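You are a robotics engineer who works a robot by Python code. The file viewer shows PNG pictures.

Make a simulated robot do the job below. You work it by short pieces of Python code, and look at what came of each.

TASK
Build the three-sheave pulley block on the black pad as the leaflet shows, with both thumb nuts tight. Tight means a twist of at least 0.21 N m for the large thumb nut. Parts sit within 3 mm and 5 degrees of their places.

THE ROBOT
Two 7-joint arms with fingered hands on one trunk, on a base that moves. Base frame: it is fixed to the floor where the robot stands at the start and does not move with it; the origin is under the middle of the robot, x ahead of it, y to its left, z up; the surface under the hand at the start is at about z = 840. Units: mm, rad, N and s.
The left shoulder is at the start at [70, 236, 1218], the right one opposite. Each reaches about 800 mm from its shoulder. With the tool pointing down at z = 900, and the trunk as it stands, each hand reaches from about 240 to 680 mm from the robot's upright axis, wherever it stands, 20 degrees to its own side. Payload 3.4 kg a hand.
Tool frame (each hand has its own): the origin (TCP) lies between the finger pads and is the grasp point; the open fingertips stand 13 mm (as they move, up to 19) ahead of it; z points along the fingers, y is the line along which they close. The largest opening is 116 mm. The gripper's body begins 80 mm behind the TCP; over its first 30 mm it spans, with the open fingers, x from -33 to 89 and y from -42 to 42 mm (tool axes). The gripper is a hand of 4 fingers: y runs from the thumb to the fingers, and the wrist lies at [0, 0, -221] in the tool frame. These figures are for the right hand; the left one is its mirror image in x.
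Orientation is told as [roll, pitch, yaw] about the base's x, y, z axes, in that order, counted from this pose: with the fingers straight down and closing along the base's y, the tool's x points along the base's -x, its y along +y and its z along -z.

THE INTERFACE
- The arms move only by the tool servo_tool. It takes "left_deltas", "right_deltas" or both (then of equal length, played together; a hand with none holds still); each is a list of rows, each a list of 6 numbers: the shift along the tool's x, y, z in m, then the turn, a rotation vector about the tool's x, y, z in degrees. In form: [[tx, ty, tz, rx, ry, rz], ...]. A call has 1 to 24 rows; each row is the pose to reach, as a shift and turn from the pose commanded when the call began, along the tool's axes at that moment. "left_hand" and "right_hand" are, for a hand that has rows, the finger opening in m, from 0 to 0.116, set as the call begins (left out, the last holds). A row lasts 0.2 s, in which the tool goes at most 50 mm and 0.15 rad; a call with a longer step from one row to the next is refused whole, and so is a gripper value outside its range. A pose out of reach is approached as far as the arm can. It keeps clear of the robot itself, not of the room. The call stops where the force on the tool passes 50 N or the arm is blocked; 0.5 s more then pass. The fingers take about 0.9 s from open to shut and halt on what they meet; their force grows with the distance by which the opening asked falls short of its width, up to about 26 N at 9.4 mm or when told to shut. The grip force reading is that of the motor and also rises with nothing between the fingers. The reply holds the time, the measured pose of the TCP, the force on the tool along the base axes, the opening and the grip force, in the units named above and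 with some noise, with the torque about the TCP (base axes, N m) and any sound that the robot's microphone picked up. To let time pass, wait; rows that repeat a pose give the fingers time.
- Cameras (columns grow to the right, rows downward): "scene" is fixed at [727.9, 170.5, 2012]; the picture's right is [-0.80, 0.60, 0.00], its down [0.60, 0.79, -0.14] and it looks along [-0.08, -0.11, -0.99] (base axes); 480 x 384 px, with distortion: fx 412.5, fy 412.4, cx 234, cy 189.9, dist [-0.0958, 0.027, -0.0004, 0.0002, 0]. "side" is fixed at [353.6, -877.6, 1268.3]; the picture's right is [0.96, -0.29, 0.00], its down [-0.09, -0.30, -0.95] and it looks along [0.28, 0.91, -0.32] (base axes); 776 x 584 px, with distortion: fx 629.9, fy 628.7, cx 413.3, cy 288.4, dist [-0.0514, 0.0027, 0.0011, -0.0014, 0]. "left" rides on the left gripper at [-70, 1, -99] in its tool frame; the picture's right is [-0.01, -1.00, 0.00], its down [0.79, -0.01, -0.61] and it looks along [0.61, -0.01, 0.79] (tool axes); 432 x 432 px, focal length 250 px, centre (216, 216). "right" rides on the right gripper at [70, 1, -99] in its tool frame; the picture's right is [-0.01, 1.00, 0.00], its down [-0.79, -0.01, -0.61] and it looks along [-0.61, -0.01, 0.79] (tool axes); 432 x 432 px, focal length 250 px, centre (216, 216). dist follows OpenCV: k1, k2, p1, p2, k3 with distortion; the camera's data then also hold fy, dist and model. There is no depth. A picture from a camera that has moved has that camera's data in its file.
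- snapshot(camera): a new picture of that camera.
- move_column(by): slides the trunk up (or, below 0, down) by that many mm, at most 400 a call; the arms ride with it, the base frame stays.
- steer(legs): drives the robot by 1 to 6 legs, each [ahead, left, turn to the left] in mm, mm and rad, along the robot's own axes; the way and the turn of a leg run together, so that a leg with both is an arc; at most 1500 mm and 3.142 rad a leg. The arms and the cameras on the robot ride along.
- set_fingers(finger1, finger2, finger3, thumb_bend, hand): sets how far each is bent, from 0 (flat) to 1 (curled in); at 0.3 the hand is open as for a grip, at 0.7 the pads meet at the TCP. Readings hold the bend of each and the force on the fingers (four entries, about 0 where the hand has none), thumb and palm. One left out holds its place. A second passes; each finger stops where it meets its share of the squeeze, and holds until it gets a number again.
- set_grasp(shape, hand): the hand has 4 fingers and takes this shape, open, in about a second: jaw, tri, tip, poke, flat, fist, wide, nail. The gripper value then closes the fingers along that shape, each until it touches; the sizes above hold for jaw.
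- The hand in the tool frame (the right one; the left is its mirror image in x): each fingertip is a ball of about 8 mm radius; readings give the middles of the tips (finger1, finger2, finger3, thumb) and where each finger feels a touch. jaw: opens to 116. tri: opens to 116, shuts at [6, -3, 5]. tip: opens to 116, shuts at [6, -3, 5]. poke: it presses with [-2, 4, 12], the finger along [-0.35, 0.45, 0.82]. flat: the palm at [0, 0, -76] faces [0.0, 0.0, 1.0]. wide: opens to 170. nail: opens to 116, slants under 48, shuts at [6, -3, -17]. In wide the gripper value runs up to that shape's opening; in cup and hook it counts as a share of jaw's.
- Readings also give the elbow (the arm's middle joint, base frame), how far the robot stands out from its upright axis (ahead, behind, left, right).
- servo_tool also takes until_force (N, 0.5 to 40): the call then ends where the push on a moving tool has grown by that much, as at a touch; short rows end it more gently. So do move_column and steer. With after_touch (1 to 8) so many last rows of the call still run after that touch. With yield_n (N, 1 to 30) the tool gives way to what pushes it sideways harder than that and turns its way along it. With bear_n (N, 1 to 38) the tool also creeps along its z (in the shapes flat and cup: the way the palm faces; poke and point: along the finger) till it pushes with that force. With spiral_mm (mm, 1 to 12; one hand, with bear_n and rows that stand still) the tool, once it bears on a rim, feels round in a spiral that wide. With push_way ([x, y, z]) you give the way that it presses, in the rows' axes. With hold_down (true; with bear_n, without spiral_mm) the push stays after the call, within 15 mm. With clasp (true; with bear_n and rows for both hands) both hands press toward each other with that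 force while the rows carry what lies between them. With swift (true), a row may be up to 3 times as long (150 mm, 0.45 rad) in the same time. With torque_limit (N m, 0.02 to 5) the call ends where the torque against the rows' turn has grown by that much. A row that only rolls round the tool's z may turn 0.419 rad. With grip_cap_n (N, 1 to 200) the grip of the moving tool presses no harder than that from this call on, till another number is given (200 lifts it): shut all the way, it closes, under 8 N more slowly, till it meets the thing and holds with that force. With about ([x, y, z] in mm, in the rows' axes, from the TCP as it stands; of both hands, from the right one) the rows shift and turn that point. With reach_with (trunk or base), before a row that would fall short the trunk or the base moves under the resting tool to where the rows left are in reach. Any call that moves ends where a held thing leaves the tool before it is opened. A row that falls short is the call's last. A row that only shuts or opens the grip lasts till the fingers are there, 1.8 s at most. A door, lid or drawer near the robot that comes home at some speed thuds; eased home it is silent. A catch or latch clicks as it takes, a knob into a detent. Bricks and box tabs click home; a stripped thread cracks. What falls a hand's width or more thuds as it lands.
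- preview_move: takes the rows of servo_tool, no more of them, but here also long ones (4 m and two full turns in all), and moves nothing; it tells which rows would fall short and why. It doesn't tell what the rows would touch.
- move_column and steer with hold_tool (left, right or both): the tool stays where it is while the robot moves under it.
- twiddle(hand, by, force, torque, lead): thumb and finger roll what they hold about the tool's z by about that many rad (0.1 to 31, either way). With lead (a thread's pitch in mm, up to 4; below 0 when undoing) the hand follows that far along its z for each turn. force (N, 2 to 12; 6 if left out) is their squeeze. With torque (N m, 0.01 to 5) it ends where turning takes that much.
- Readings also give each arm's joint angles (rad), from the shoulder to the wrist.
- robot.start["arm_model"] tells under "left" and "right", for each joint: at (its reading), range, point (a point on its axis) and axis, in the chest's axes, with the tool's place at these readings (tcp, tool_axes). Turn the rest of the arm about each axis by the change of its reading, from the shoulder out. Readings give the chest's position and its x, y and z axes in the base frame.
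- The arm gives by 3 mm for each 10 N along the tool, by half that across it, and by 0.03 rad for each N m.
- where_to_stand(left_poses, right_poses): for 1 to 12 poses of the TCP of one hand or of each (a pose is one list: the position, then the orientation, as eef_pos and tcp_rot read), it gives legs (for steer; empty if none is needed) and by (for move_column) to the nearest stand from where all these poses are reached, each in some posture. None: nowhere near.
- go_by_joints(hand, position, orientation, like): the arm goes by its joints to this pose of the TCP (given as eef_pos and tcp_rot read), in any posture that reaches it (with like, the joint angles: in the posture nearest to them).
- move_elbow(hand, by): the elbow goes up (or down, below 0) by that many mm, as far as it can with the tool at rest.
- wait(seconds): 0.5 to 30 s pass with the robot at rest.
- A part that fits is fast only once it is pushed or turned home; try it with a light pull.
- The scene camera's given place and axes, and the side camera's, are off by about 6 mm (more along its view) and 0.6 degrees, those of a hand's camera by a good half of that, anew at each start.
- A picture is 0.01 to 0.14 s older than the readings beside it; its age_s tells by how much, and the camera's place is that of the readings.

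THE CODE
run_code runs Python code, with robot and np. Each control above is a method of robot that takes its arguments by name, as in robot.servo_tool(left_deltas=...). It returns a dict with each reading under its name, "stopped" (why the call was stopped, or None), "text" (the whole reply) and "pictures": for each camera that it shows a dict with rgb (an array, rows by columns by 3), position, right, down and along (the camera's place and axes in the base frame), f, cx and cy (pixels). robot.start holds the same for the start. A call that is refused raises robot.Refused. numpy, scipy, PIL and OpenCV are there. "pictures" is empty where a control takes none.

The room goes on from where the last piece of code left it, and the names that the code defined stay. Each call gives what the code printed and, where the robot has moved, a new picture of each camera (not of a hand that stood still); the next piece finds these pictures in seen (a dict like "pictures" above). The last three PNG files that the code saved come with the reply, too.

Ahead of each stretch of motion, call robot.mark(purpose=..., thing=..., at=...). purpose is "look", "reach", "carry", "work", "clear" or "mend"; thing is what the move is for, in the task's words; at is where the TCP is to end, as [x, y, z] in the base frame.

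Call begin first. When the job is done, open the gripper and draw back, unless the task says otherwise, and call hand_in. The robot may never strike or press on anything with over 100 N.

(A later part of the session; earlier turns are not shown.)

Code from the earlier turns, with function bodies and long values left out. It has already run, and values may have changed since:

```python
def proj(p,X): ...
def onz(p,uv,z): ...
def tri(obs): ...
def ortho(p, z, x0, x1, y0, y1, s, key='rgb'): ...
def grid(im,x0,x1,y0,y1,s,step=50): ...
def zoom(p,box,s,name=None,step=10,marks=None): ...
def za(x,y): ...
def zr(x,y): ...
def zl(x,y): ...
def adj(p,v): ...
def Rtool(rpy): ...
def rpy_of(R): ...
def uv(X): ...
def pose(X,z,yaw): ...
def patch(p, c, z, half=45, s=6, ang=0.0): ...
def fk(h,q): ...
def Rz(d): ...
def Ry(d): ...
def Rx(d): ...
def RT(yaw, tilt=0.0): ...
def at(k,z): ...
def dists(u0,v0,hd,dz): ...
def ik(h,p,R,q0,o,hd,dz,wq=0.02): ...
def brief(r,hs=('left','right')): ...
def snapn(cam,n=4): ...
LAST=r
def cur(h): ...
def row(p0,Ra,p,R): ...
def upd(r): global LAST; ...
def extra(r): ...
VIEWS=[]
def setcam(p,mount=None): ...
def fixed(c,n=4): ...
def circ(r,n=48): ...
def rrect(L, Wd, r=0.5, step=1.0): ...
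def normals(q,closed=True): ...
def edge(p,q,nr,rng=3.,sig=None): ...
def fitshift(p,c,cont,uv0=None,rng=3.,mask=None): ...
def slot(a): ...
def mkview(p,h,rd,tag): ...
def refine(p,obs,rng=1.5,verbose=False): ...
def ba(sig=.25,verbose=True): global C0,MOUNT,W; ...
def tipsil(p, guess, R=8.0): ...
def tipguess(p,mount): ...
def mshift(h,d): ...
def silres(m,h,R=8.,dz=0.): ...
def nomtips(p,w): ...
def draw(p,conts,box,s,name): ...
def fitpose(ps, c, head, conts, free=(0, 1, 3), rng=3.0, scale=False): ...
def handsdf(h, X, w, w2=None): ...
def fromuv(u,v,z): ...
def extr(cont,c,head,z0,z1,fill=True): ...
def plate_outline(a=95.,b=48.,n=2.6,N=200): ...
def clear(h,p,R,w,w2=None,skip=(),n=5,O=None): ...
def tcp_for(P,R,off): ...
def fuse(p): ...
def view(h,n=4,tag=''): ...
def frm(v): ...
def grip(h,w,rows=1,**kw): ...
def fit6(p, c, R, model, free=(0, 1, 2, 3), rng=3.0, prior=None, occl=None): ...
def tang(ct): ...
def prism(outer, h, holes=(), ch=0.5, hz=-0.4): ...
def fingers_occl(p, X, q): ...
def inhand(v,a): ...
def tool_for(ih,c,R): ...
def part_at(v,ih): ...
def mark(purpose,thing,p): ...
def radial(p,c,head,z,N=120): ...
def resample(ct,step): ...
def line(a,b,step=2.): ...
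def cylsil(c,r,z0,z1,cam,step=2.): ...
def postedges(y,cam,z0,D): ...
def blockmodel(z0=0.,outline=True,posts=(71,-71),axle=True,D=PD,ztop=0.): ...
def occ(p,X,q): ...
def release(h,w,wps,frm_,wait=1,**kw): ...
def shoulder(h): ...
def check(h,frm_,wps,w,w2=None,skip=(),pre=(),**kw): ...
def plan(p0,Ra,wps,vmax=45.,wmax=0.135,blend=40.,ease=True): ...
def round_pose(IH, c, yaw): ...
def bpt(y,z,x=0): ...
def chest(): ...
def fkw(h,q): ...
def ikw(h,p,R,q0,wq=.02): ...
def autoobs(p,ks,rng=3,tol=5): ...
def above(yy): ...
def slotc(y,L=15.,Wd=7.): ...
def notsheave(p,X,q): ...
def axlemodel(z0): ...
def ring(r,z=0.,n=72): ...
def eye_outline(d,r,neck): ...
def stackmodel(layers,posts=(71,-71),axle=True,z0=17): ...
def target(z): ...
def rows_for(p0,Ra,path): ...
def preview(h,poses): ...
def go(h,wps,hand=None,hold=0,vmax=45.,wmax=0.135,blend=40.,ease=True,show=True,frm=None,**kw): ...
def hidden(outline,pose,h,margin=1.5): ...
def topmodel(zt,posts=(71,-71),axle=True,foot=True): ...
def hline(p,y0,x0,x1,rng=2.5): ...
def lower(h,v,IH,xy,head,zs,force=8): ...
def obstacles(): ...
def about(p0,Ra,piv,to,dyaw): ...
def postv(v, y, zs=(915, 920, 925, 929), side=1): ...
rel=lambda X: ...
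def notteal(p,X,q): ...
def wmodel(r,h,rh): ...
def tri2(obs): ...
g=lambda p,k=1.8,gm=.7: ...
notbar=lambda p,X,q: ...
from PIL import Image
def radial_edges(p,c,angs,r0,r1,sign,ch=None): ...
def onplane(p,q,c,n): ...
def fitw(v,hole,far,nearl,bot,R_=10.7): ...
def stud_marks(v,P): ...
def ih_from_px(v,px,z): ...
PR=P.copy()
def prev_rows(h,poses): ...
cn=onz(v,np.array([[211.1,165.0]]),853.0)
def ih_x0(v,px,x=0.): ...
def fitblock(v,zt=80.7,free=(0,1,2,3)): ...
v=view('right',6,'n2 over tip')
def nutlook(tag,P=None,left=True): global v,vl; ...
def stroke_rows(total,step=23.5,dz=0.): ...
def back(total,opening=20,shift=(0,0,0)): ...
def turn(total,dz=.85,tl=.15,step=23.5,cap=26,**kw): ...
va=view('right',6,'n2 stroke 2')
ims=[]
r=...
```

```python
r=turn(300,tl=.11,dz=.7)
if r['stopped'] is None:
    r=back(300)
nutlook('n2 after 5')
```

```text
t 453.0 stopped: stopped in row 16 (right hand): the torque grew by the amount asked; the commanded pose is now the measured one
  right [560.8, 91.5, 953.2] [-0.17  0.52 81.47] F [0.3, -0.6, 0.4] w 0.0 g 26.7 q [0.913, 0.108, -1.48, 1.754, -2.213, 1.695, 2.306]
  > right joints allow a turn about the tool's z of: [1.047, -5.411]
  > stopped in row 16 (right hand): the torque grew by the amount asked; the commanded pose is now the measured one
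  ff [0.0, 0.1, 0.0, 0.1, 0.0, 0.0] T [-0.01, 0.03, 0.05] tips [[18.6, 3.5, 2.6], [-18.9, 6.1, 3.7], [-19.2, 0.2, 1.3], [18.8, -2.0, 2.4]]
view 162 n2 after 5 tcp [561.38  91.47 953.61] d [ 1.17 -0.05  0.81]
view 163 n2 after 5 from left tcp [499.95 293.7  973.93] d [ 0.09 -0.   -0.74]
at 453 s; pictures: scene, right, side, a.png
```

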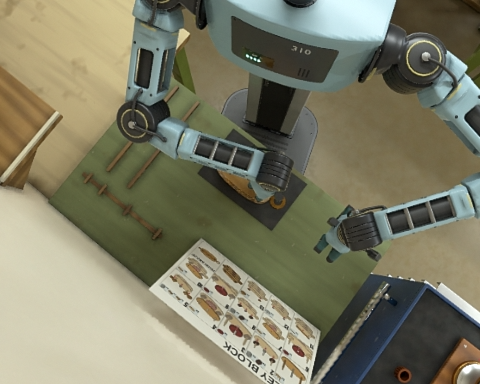

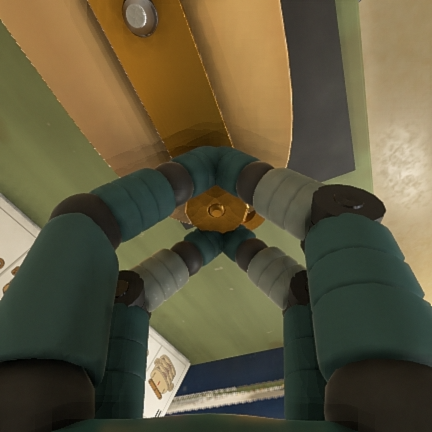

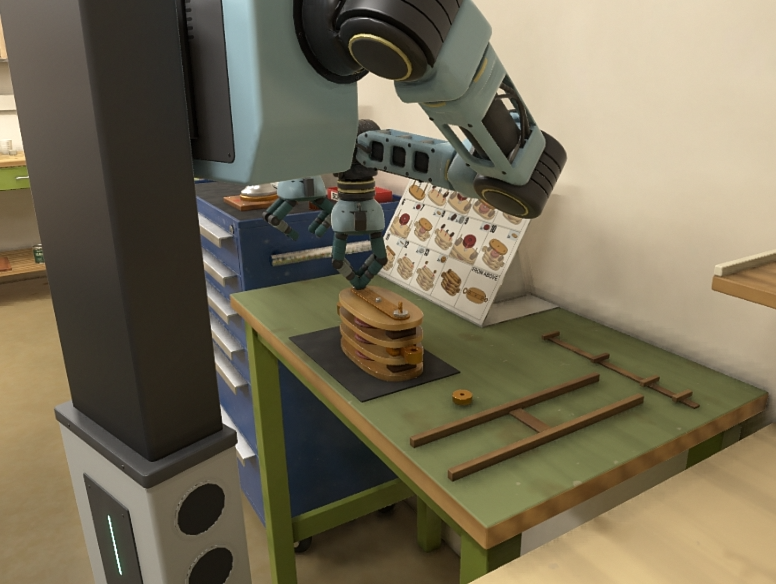

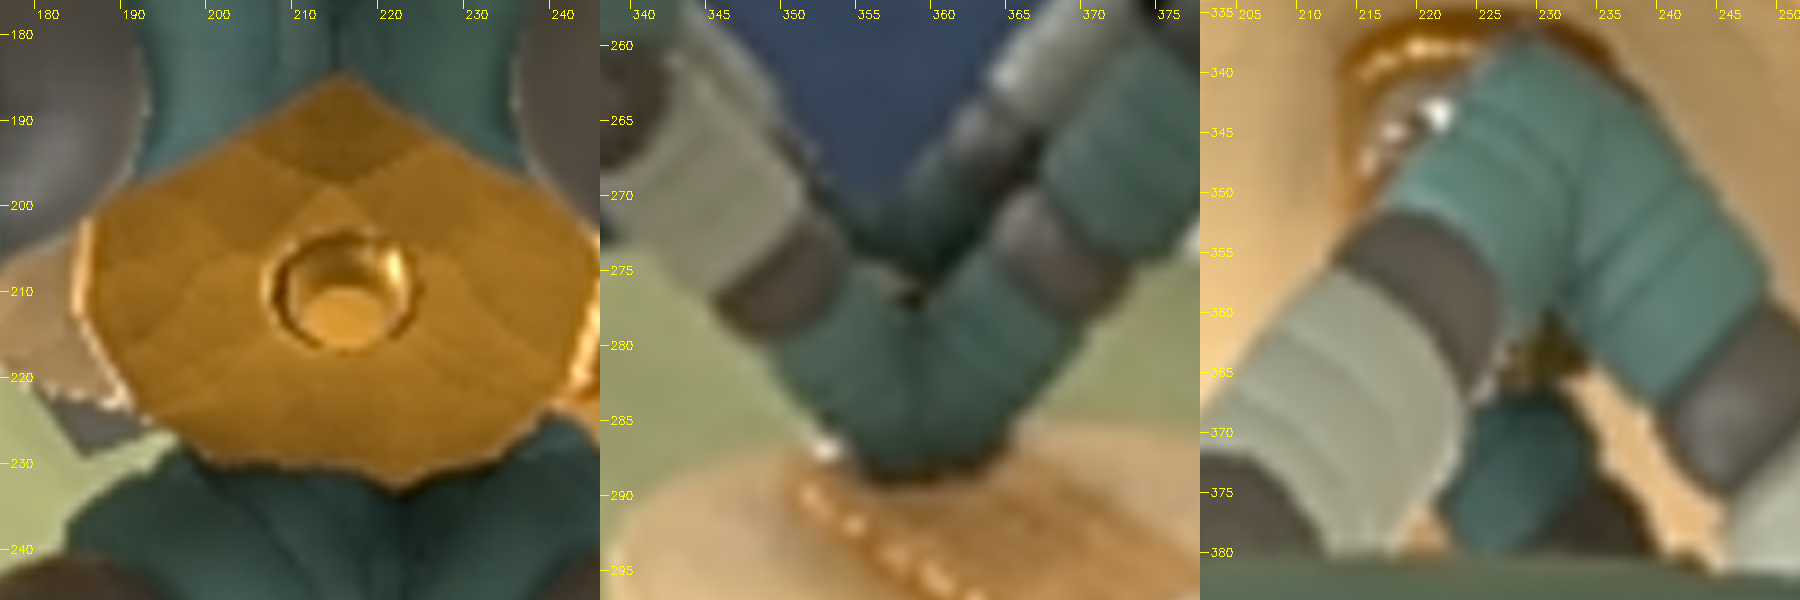

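```python
for i in (149,153,156,158,160,151,155,162):
    vv=VIEWS[i]
    a=fitblock(vv); print(i,vv['tag'],a['x'].round(2),round(a['e'],3),a['n'])
ims=[zoom(g(VIEWS[i],1.2,.9),(170,265,285,385),5) for i in (137,161,163)]
Image.fromarray(np.hstack(ims)).save('a.png')
sd=fixed('side',12); sc=fixed('scene',12)
zoom(g(sd,1.3,.85),(325,270,440,395),7,'b.png',marks=np.r_[stud_marks(sd,PR)[:1],proj(sd,bpt(0,89.2,1)[None])])
```

```text
149 n2 touch 2 [-1.54 -0.65  2.65  0.11  0.    0.  ] 0.137 71
153 n2 back 1 [-1.35 -0.17  3.35  0.31  0.    0.  ] 0.131 77
156 n2 back 2 [-1.45 -1.46  3.97  0.41  0.    0.  ] 0.119 75
158 n2 back 3 [-1.42 -1.67  3.05  1.1   0.    0.  ] 0.132 69
160 n2 back 4 [-0.83 -1.45  2.97  0.48  0.    0.  ] 0.145 75
151 n2 stroke 1 [-0.09 -1.14  0.87 -0.42  0.    0.  ] 0.186 68
155 n2 stroke 2 [ 0.74 -0.44  2.26 -0.64  0.    0.  ] 0.182 63
162 n2 after 5 [-0.58 -0.47  1.64 -0.71  0.    0.  ] 0.15 60
at 453 s; pictures: a.png, b.png
```

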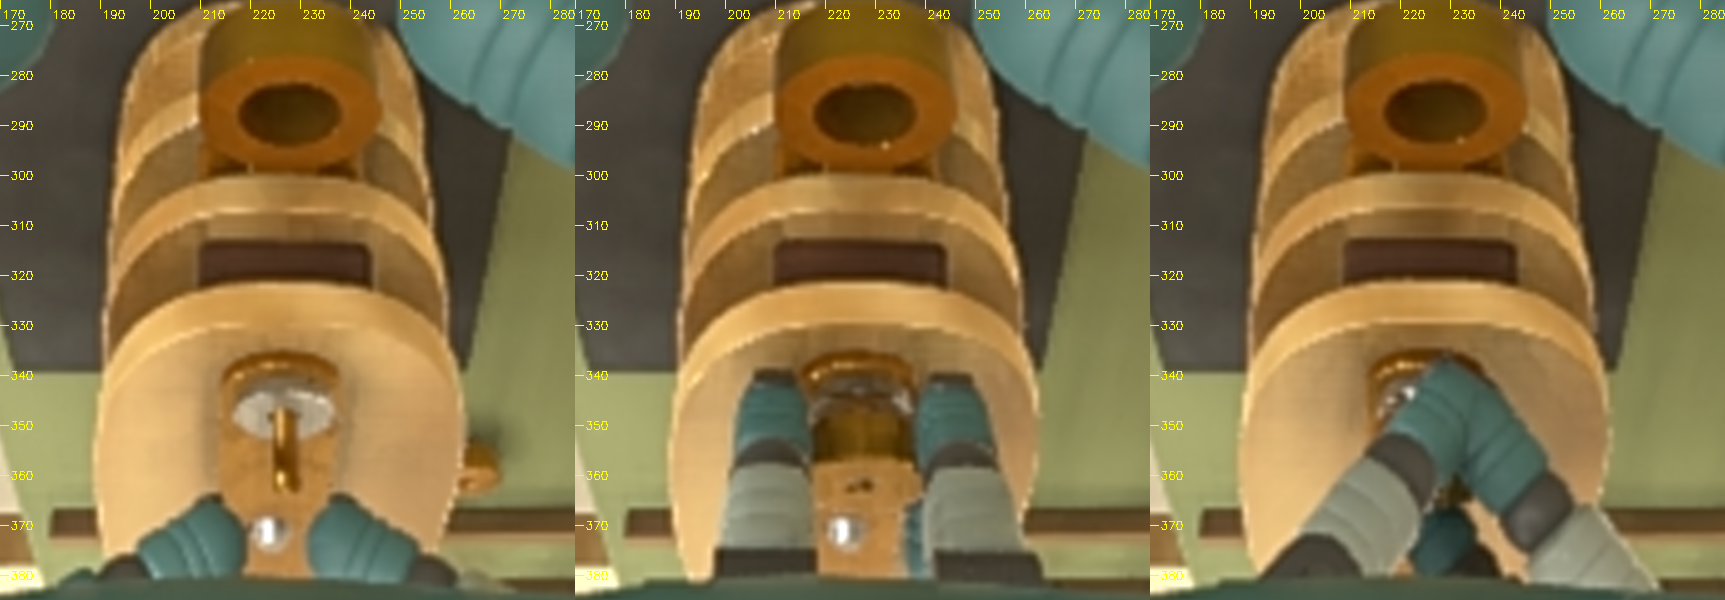

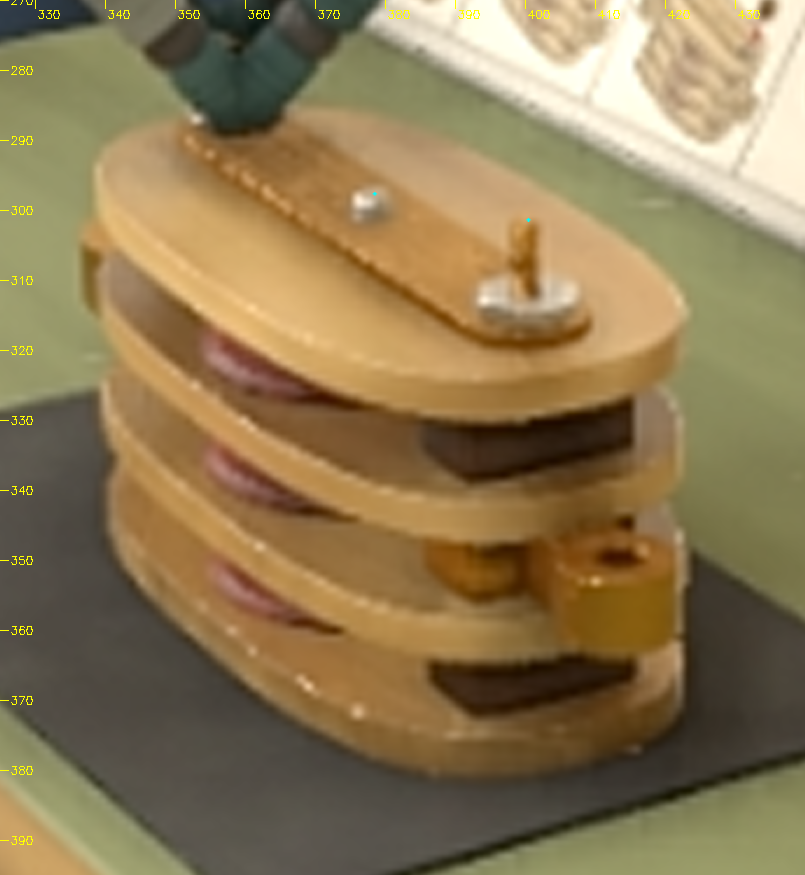

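```python
y0=np.degrees(LAST['right_tcp_rot'][2])
rows=[[0,0,0,0,0,float(a)] for a in np.arange(1,13)*2.5]
r=upd(robot.servo_tool(right_deltas=rows,bear_n=8,torque_limit=.25)); brief(r,['right']); extra(r); print('  ff',r['right_finger forces'],'T',r['right_ft_torque'],'tips',r['right_fingertips'])
print('turned',y0-np.degrees(r['right_tcp_rot'][2]))
nutlook('n2 tighten 1')
a=fitblock(v); print(a['x'].round(2))
sd=fixed('side',12)
zoom(g(sd,1.3,.85),(325,270,440,395),7,'b.png',marks=np.r_[stud_marks(sd,PR)[:1],proj(sd,bpt(0,89.2,1)[None])])
```

```text
t 457.4 stopped: None
  right [561.1, 91.7, 948.8] [-0.29  0.46 52.02] F [0.5, -1.6, 8.0] w 0.0 g 26.1 q [0.822, 0.098, -1.41, 1.742, -2.297, 1.745, 2.763]
  > right joints allow a turn about the tool's z of: [0.524, -5.934]
  ff [0.0, 0.1, 0.0, 0.1, 0.0, 0.1] T [-0.08, 0.06, 0.15] tips [[18.6, 3.5, 2.6], [-19.2, 6.6, 4.7], [-18.6, 2.2, 0.2], [19.5, -2.2, 1.5]]
turned 29.450030669724306
view 164 n2 tighten 1 tcp [561.7   91.86 949.21] d [1.19 0.32 0.82]
view 165 n2 tighten 1 from left tcp [499.8  293.5  974.13] d [ 0.21  0.   -0.74]
[-2.86  1.37 -0.37 -2.88  0.    0.  ]
at 457 s; pictures: scene, right, side, a.png, b.png
```

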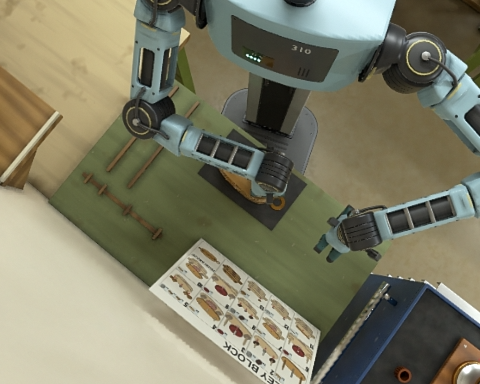

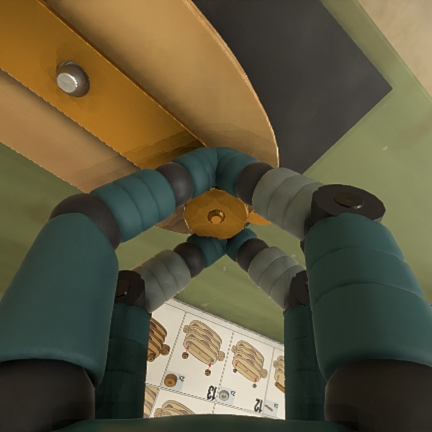

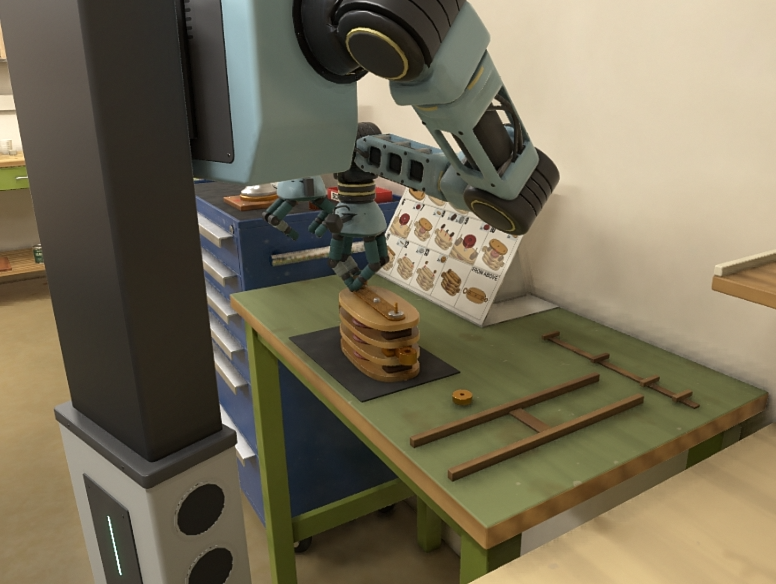

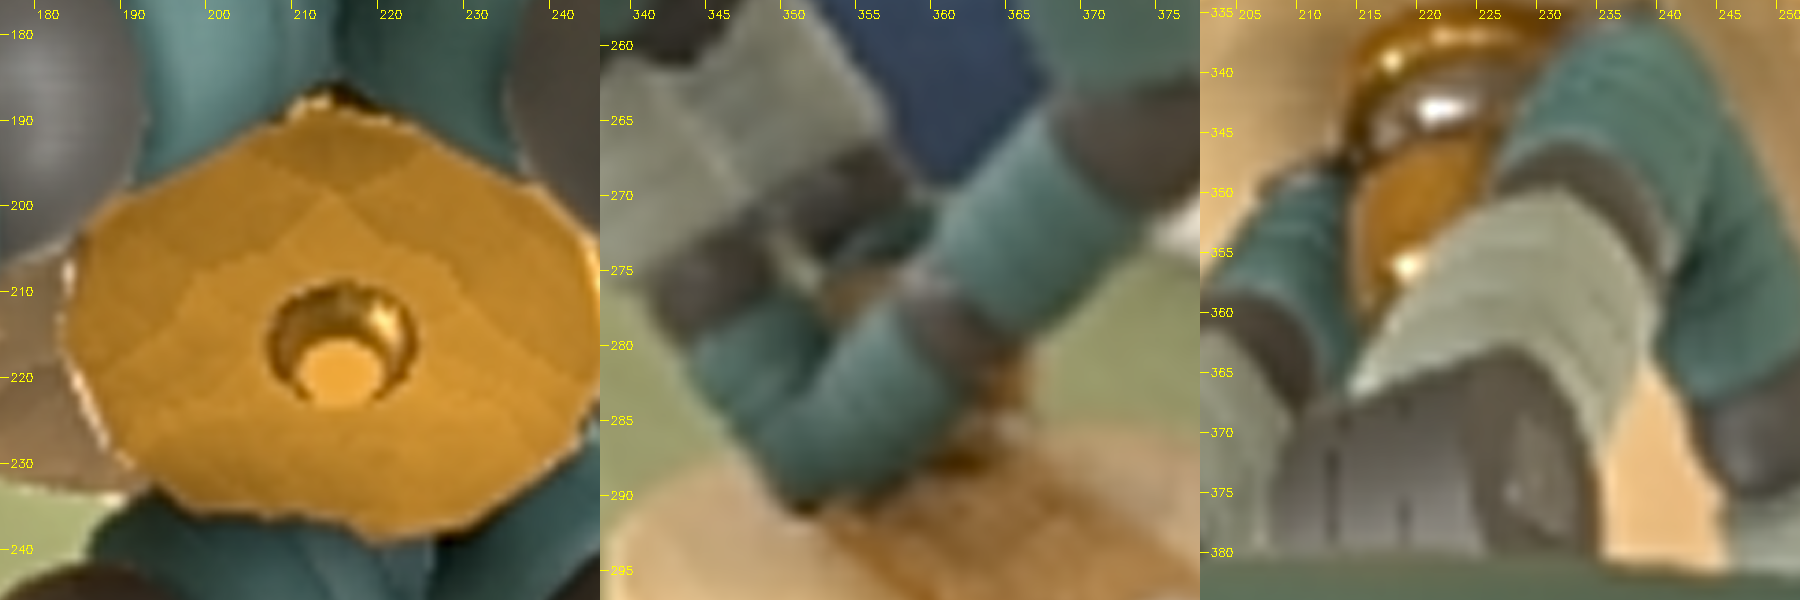

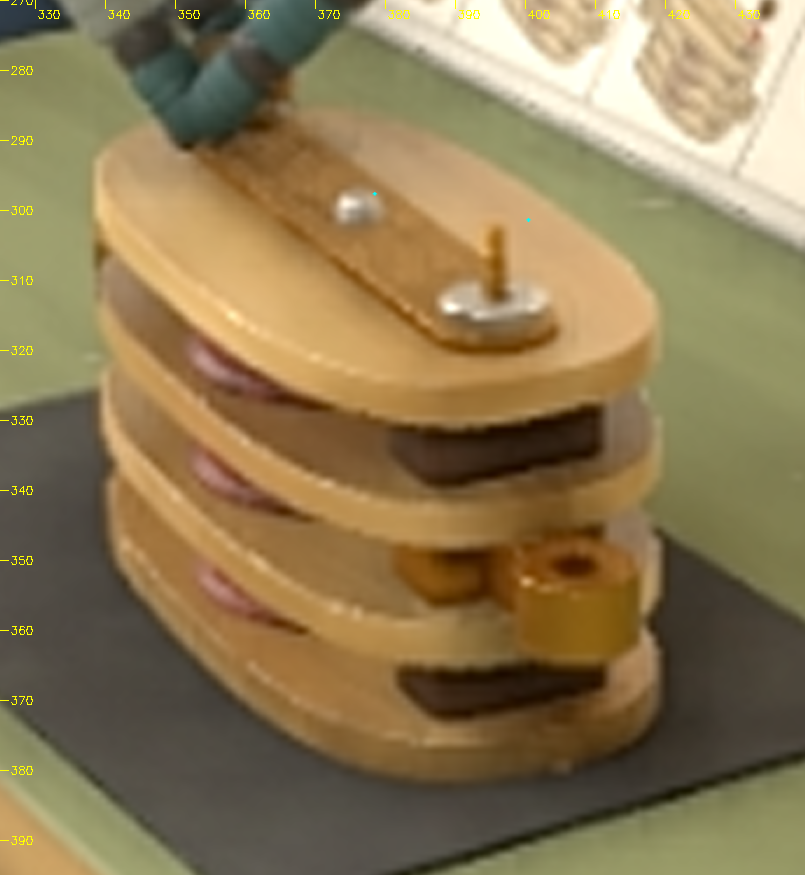

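```python
n1=np.array([646.6,-155.3,853.])
p0,Ra=frm(v)
pu=p0+[0,0,32]
mark('clear','thumb nut',pu)
path=[(p0+[0,0,z],Ra) for z in (1.5,3,9,20,32)]
r=upd(robot.servo_tool(right_deltas=rows_for(p0,Ra,path),right_hand=.02)); brief(r,['right']); extra(r)
va=view('right',4,'n2 released')
zoom(g(va,1.3,.85),(165,120,265,220),9,'a.png')
ph=np.array([n1[0],n1[1],892.])
wps=[(np.array([590,35,997.]),RT(130,0)),(np.array([636,-100,990.]),RT(240,0)),(ph+[0,2,40],RT(310,0)),(ph,RT(335,0))]
check('right',(pu,Ra),wps,20,20,wmax=.3,vmax=32)
print(clear('right',ph-[0,0,39],RT(335,0),20,20))
```

```text
t 459.0 stopped: None
  right [561.1, 92.0, 978.5] [-0.29  0.46 51.62] F [0.7, -0.3, -0.3] w 21.2 g 0.1 q [0.852, 0.091, -1.368, 1.794, -2.258, 1.815, 2.794]
  > right joints allow a turn about the tool's z of: [0.349, -5.934]
view 166 n2 released tcp [561.3   91.72 978.67] d [ 0.39 -0.57  0.34]
20 rows; reach 249 401 clear [((14.9, 'tipL', 'dist-1+1'), 1), ((17.8, 'tipL', 'dist-1+1'), 0), ((18.3, 'tipL', 'dist-1+1'), 2)]
right hand would fall short: row 18, 19, 20 (row 18: joint 5, 7 at its end (1 is at the shoulder); short by 2.0 mm and 0.314 rad; another posture of the arm reaches the last pose; with reach_with the robot looks for a place from which the rows are in reach)
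[(3.0, 'n1', 'dist+1-1'), (10.1, 'rails', 'dist-1-1'), (31.1, 'e', 'prox+1+1'), (44.3, 'p3', 'cam'), (46.1, 'p1', 'prox+1+1')]
at 459 s; pictures: scene, right, side, a.png
```

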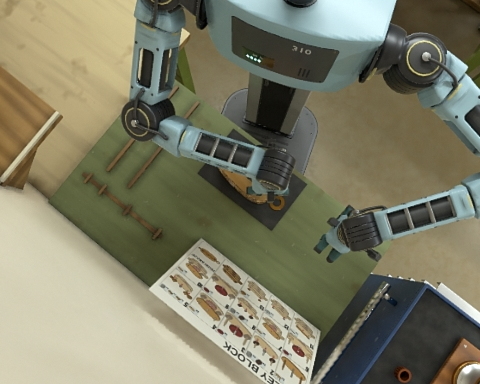

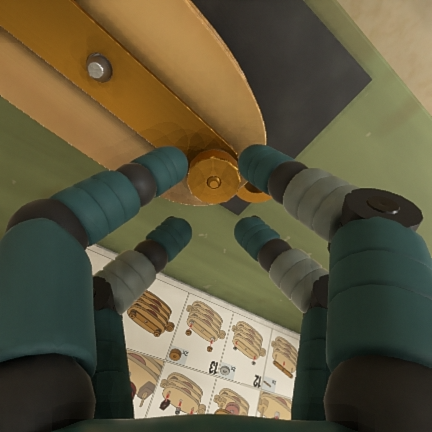

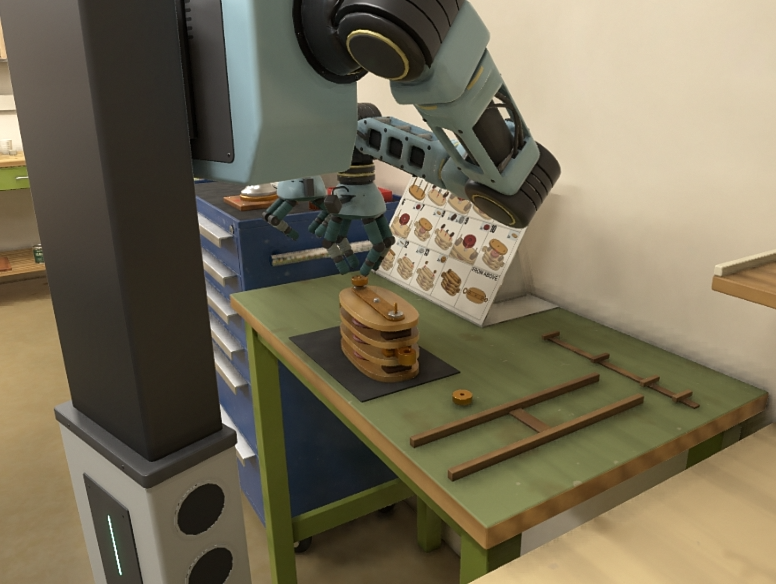

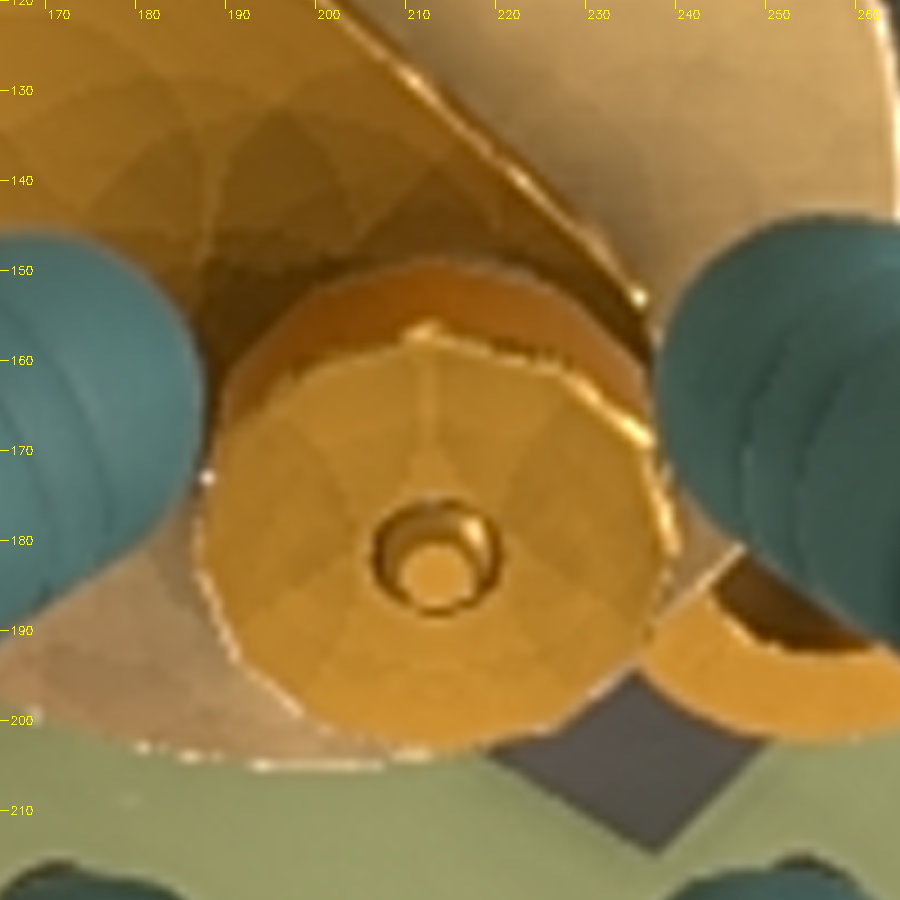

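```python
for yp in (275,290,305,320):
  for name,wps in (('A',[(np.array([600,50,992.]),RT(52+(yp-52)*.35,0)),(np.array([655,-70,965.]),RT(52+(yp-52)*.75,0)),(ph+[2,6,28],RT(yp-8,0)),(ph,RT(yp,0))]),):
    print(yp,name); check('right',frm(va),wps,20,20,wmax=.3,vmax=32)
    print('   ',preview('right',plan(*frm(va),wps,wmax=.3,vmax=32)+[(ph-[0,0,39],RT(yp,0))]).split('\n')[0][:200])
    print('   ',clear('right',ph-[0,0,39],RT(yp,0),20,20))
```

```text
275 A
17 rows; reach 267 404 clear [((13.2, 'tipL', 'dist-1+1'), 1), ((14.0, 'tipL', 'dist-1+1'), 2), ((16.8, 'tipL', 'dist-1+1'), 0)]
every row is in reach
    every row is in reach
    [(3.1, 'n1', 'dist-1-1'), (18.7, 'rails', 'dist-1+1'), (28.0, 'p3', 'cam'), (33.6, 'e', 'prox+1-1'), (35.2, 'strap', 'cam')]
290 A
18 rows; reach 267 404 clear [((13.3, 'tipL', 'dist-1+1'), 1), ((13.5, 'tipL', 'dist-1+1'), 2), ((16.9, 'tipL', 'dist-1+1'), 0)]
every row is in reach
    every row is in reach
    [(3.2, 'n1', 'dist-1-1'), (20.3, 'rails', 'dist-1-1'), (22.9, 'p3', 'cam'), (24.6, 'tipR', 'cam'), (26.1, 'strap', 'cam')]
305 A
19 rows; reach 267 404 clear [((13.1, 'tipL', 'dist-1+1'), 2), ((13.4, 'tipL', 'dist-1+1'), 1), ((16.7, 'tipR', 'dist-1-1'), 10)]
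every row is in reach
    every row is in reach
    [(3.4, 'n1', 'dist+1-1'), (15.3, 'rails', 'dist-1-1'), (24.1, 'p3', 'cam'), (25.1, 'tipR', 'cam'), (26.8, 'strap', 'cam')]
320 A
20 rows; reach 267 404 clear [((12.7, 'tipL', 'dist-1+1'), 2), ((13.6, 'tipL', 'dist-1+1'), 1), ((16.2, 'tipL', 'dist-1+1'), 3)]
every row is in reach
    every row is in reach
    [(3.2, 'n1', 'dist+1-1'), (11.7, 'rails', 'dist-1-1'), (30.9, 'p3', 'cam'), (37.2, 'strap', 'cam'), (37.9, 'tipR', 'cam')]
at 459 s; pictures: scene, side
```

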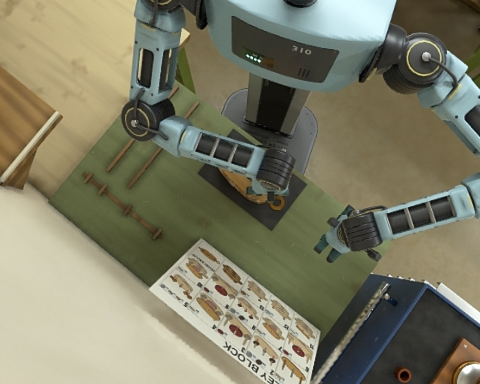

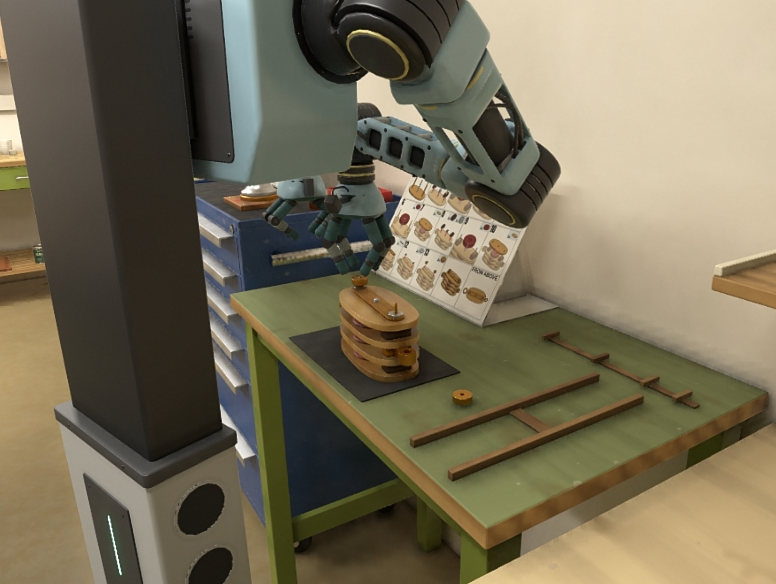

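```python
def gon(rf=13.6,n=12,k=5):
    R_=rf/np.cos(np.pi/n); V_=np.array([[R_*np.cos(a),R_*np.sin(a),0] for a in (np.arange(n+1)+.5)*2*np.pi/n])
    P=np.vstack([V_[i]+(V_[i+1]-V_[i])*t for i in range(n) for t in np.linspace(.12,.88,k)]); T=np.vstack([V_[i+1]-V_[i] for i in range(n) for t in range(k)])
    return P,T/np.linalg.norm(T,axis=1)[:,None]
def nutmodel(rf=13.6,h=9.):
    P,T=gon(rf); N=np.c_[T[:,1],-T[:,0],0*T[:,0]]
    def m(cam):
        near=((cam-P)*N).sum(1)>0
        return np.vstack([P-[0,0,.4],P[near]-[0,0,h-.3]]),np.vstack([T,T[near]]),np.r_[np.where(near,.6,1),np.ones(near.sum())*.7]
    return m
def fitnut(v,c,free=(0,1,2,3),occl=notteal,zs=1.5):
    best=None
    for h in (0,7.5,15,22.5):
        a=fit6(v,np.array(c,float),Rz(h),nutmodel(),free=free,rng=2.5,prior=[5,5,zs,30,5,5],occl=occl)
        if best is None or a['e']<best['e']: best=a
    print('nut',best['c'].round(2),'flat normal',round(best['head']%30,1),'e',round(best['e'],3),best['n']); return best
for i in (138,139,141): a=fitnut(VIEWS[i],n1)
a2=fitnut(VIEWS[139],cn)
zoom(g(VIEWS[141],1.2,.9),(70,45,160,135),9,'a.png',marks=a['pts'][0])
```

```text
nut [ 646.26 -156.33  851.39] flat normal 12.0 e 0.16 89
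nut [ 645.59 -156.24  852.69] flat normal 11.1 e 0.213 88
nut [ 645.32 -156.31  850.74] flat normal 11.7 e 0.154 89
nut [ 699.12 -131.98  854.38] flat normal 8.6 e 0.308 64
at 459 s; pictures: a.png
```

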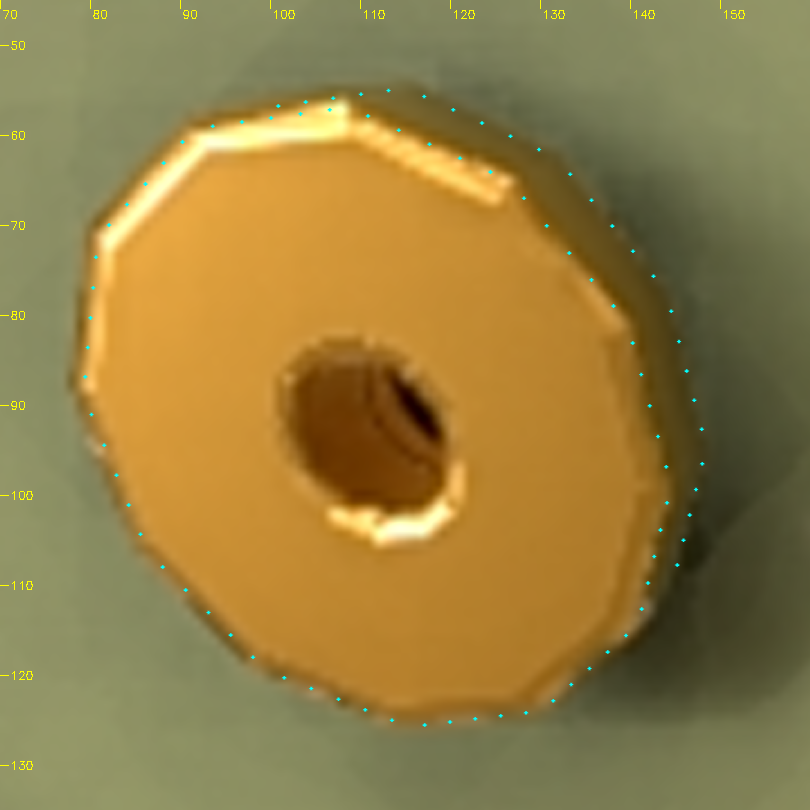

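```python
n1=np.array([645.8,-156.2,852.8]); yp=311.6
ph=np.array([n1[0],n1[1],882.])
wps=[(np.array([600,50,992.]),RT(52+(yp-52)*.35,0)),(np.array([657,-70,965.]),RT(52+(yp-52)*.75,0)),(ph+[2,4,30],RT(yp-8,0)),(ph,RT(yp,0))]
check('right',frm(va),wps,20,20,wmax=.3,vmax=32)
mark('reach','thumb nut',[n1[0],n1[1],854])
try:
    r=go('right',wps,frm=frm(va),wmax=.3,vmax=32)
except robot.Refused as e:
    print('refused',e); r=go('right',wps,frm=frm(va),wmax=.3,vmax=32,swift=True)
extra(r)
v=view('right',6,'over n1')
a=fitnut(v,n1); print('in tool',inhand(v,a)[0])
zoom(g(v,1.2,.9),(160,125,270,235),8,'a.png',marks=a['pts'][0])
```

```text
19 rows; reach 271 404 clear [((13.1, 'tipL', 'dist-1+1'), 2), ((13.4, 'tipL', 'dist-1+1'), 1), ((17.0, 'tipL', 'dist-1+1'), 0)]
every row is in reach
refused row 2 steps farther than a row can; nothing moved
t 463.7 stopped: None
  right [644.6, -154.7, 880.8] [  0.    -0.17 -48.47] F [-0.3, -0.1, 0.1] w 21.2 g 0.1 q [1.262, 0.984, -2.185, 2.316, -2.363, 1.115, -1.7]
  err [-1.2  1.5 -1.2] [-0.13 -0.11 -0.07]
  > right joints allow a turn about the tool's z of: [5.061, -1.571]
view 167 over n1 tcp [ 644.48 -155.32  881.38] d [-0.25 -1.25  1.16]
nut [ 645.44 -155.2   852.83] flat normal 11.6 e 0.148 78
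in tool [-0.48  0.83 28.56]
at 464 s; pictures: scene, right, side, a.png
```

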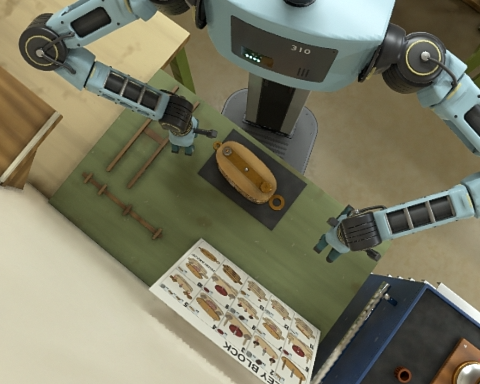

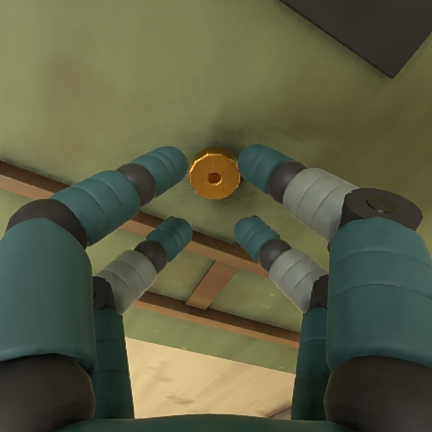

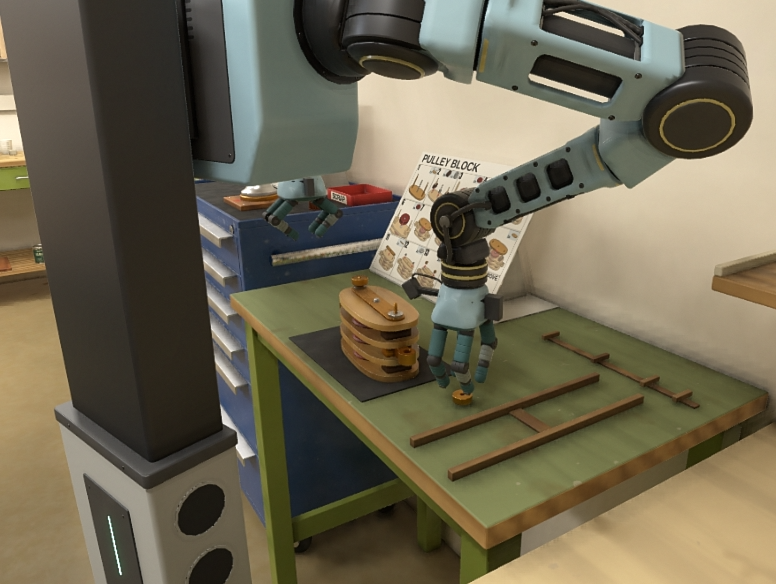

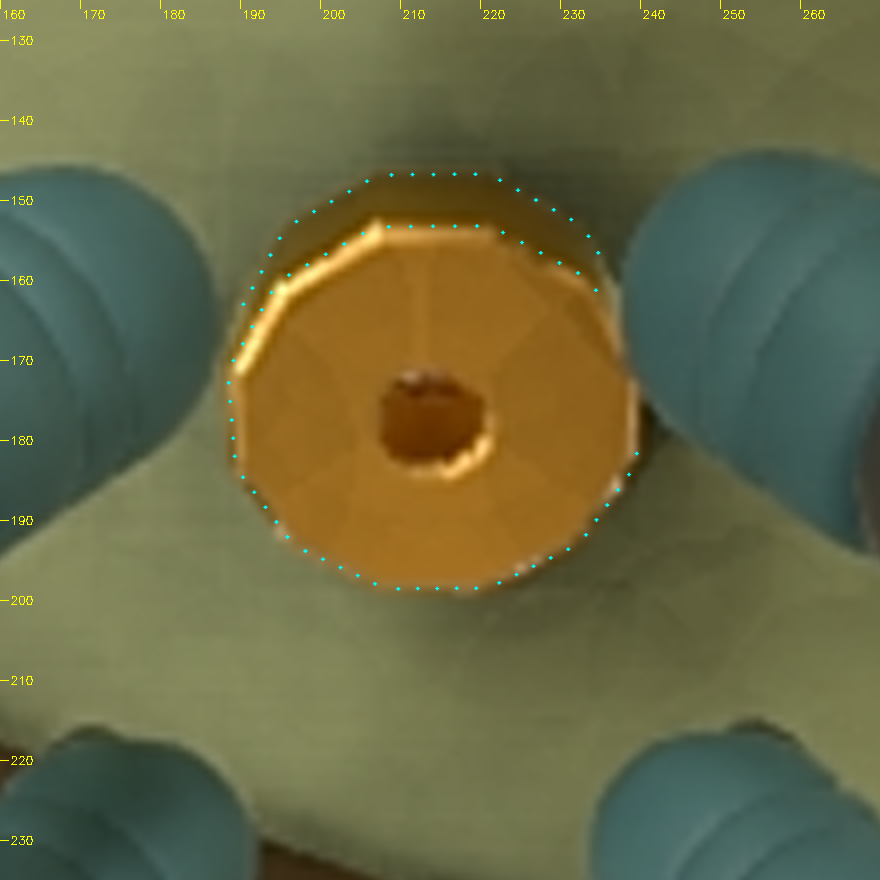

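```python
p0,Ra=frm(v); d=(a['c']-p0)*[1,1,0]-Ra@np.array([0,.2,0])
path=[(p0+d*s+[0,0,z],Ra) for s,z in ((.6,-4),(1,-9),(1,-14),(1,-19),(1,-23),(1,-25.7),(1,-27.4))]
r=upd(robot.servo_tool(right_deltas=rows_for(p0,Ra,path),until_force=3)); brief(r,['right']); extra(r); print(r['right_finger forces'])
v=view('right',6,'at n1'); a=fitnut(v,a['c']); ih=inhand(v,a)[0]; print('in tool',ih)
zoom(g(v,1.2,.9),(140,130,290,280),4,'a.png',marks=a['pts'][0])
if np.linalg.norm(ih[:2])<2.5 and -1.5<ih[2]<2.6:
    r=grip('right',0,rows=1,grip_cap_n=26); print(r.get('right_touch'))
    v=view('right',6,'grip n1')
    zoom(g(v,1.3,.85),(165,150,265,250),8,'b.png')
```

```text
t 465.5 stopped: None
  right [646.4, -156.1, 855.5] [  0.06  -0.11 -48.47] F [0.4, -0.5, -0.2] w 21.2 g 0.0 q [1.203, 0.939, -2.192, 2.229, -2.405, 1.065, -1.689]
  > right joints allow a turn about the tool's z of: [5.061, -1.571]
[0.1, 0.0, 0.0, 0.0, 0.1, 0.1]
view 168 at n1 tcp [ 645.99 -156.17  855.49] d [-0.82 -0.15 -0.03]
nut [ 645.77 -156.17  853.94] flat normal 11.7 e 0.154 80
in tool [ 0.15 -0.16  1.54]
t 466.9 stopped: None
  right [646.5, -156.2, 855.4] [  0.06  -0.11 -48.47] F [0.2, 0.3, -0.6] w 0.2 g 18.1 q [1.203, 0.939, -2.192, 2.229, -2.405, 1.063, -1.689]
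  tips [[19.2, 1.4, 3.5], [-18.9, 1.4, 2.1], [-18.8, -4.0, 2.3], [20.2, -5.2, 1.3]] ff [0.0, 0.0, 0.0, 0.0, 0.0, 0.0]
  > right joints allow a turn about the tool's z of: [5.061, -1.571]
None
view 169 grip n1 tcp [ 646.1  -156.22  855.34] d [-0.81 -0.04 -0.13]
at 467 s; pictures: scene, right, side, a.png, b.png
```

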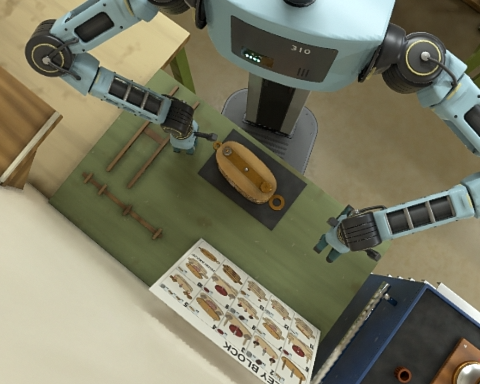

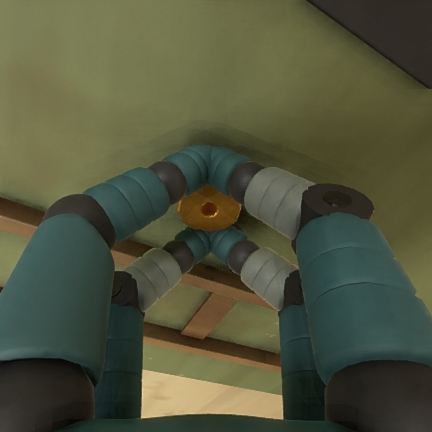

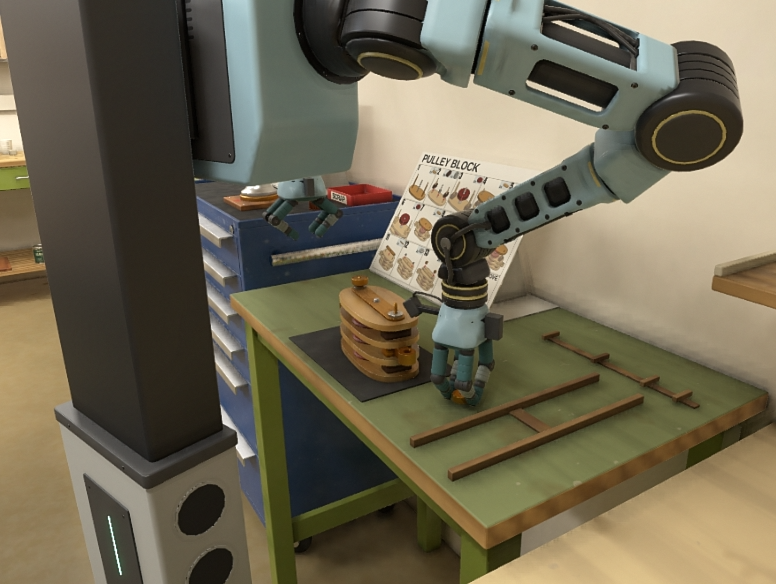

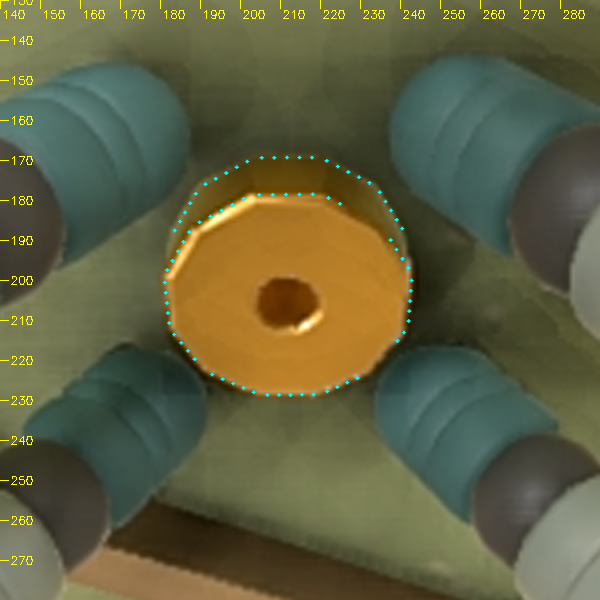

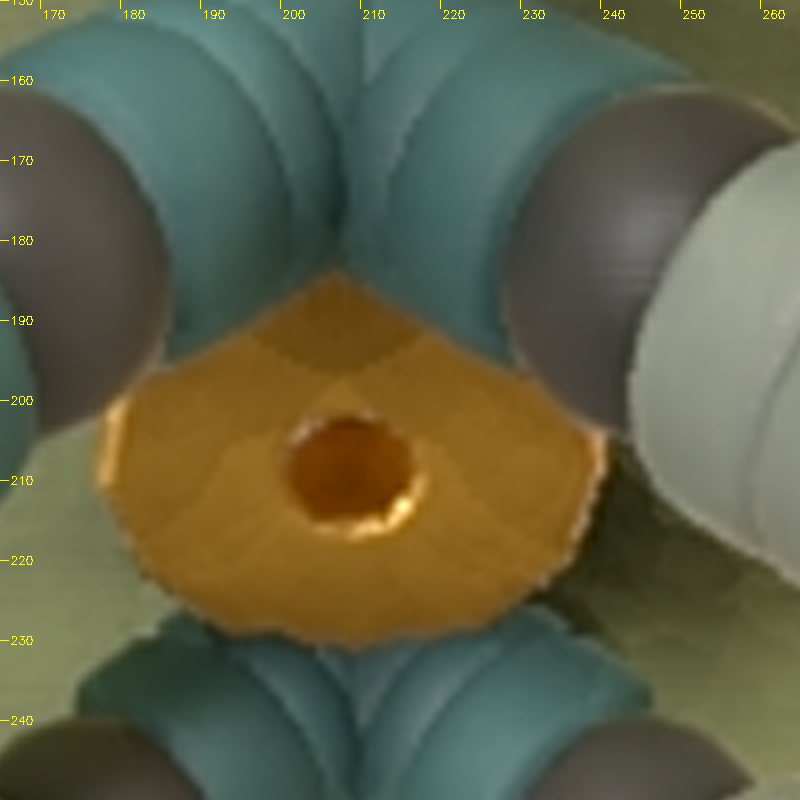

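```python
aL=fitnut(VIEWS[166],[560.7,91.6,954.7])
vl=view('left',8,'left nut from park')
aL2=fitnut(vl,aL['c'],occl=None)
zoom(g(vl,1.2,.9),(195,330,260,385),14,'a.png',marks=aL2['pts'][0],step=5)
fl=aL['head']%30
yl=fl+90+30*round((112-fl-90)/30); print('left yaw',yl)
RL=RT(yl,0); OFFL=np.array([19.,0,.5])
pL=tcp_for(aL['c'],RL,OFFL); print(pL)
print(clear('left',pL,RL,0,30))
wps=[(pL+[-10,40,40],RL),(pL+[0,0,28],RL)]
check('left',frm(vl),wps,116,116)
for dy in (0,-30,-60,-90):
    R_=RT(yl+dy,0); print(dy,preview('left',[(pL+[0,0,28],RL),(pL,RL),(tcp_for(aL['c'],R_,OFFL),R_)]).split('\n')[0])
```

```text
nut [560.41  91.14 956.58] flat normal 4.3 e 0.229 70
view 170 left nut from park tcp [500.26 293.98 974.25] d [1.31 2.36 0.11]
nut [560.26  97.18 956.67] flat normal 17.5 e 0.188 79
left yaw 124.32022838881632
[549.69 106.83 957.08]
[(9.4, 'strap', 'dist-1+1'), (11.1, 'tipL', 'dist-1+1'), (12.0, 'p3', 'dist-1+1'), (21.2, 's3L', 'dist-1+1'), (31.3, 'sh3', 'dist-1+1')]
8 rows; reach 298 324 clear [((42.7, 'p3', 'dist-1+1'), 7), ((44.2, 'p3', 'dist-1+1'), 6), ((48.2, 'p3', 'dist-1+1'), 5)]
every row is in reach
0 every row is in reach
-30 every row is in reach
-60 every row is in reach
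-90 every row is in reach
at 467 s; pictures: scene, side, a.png
```

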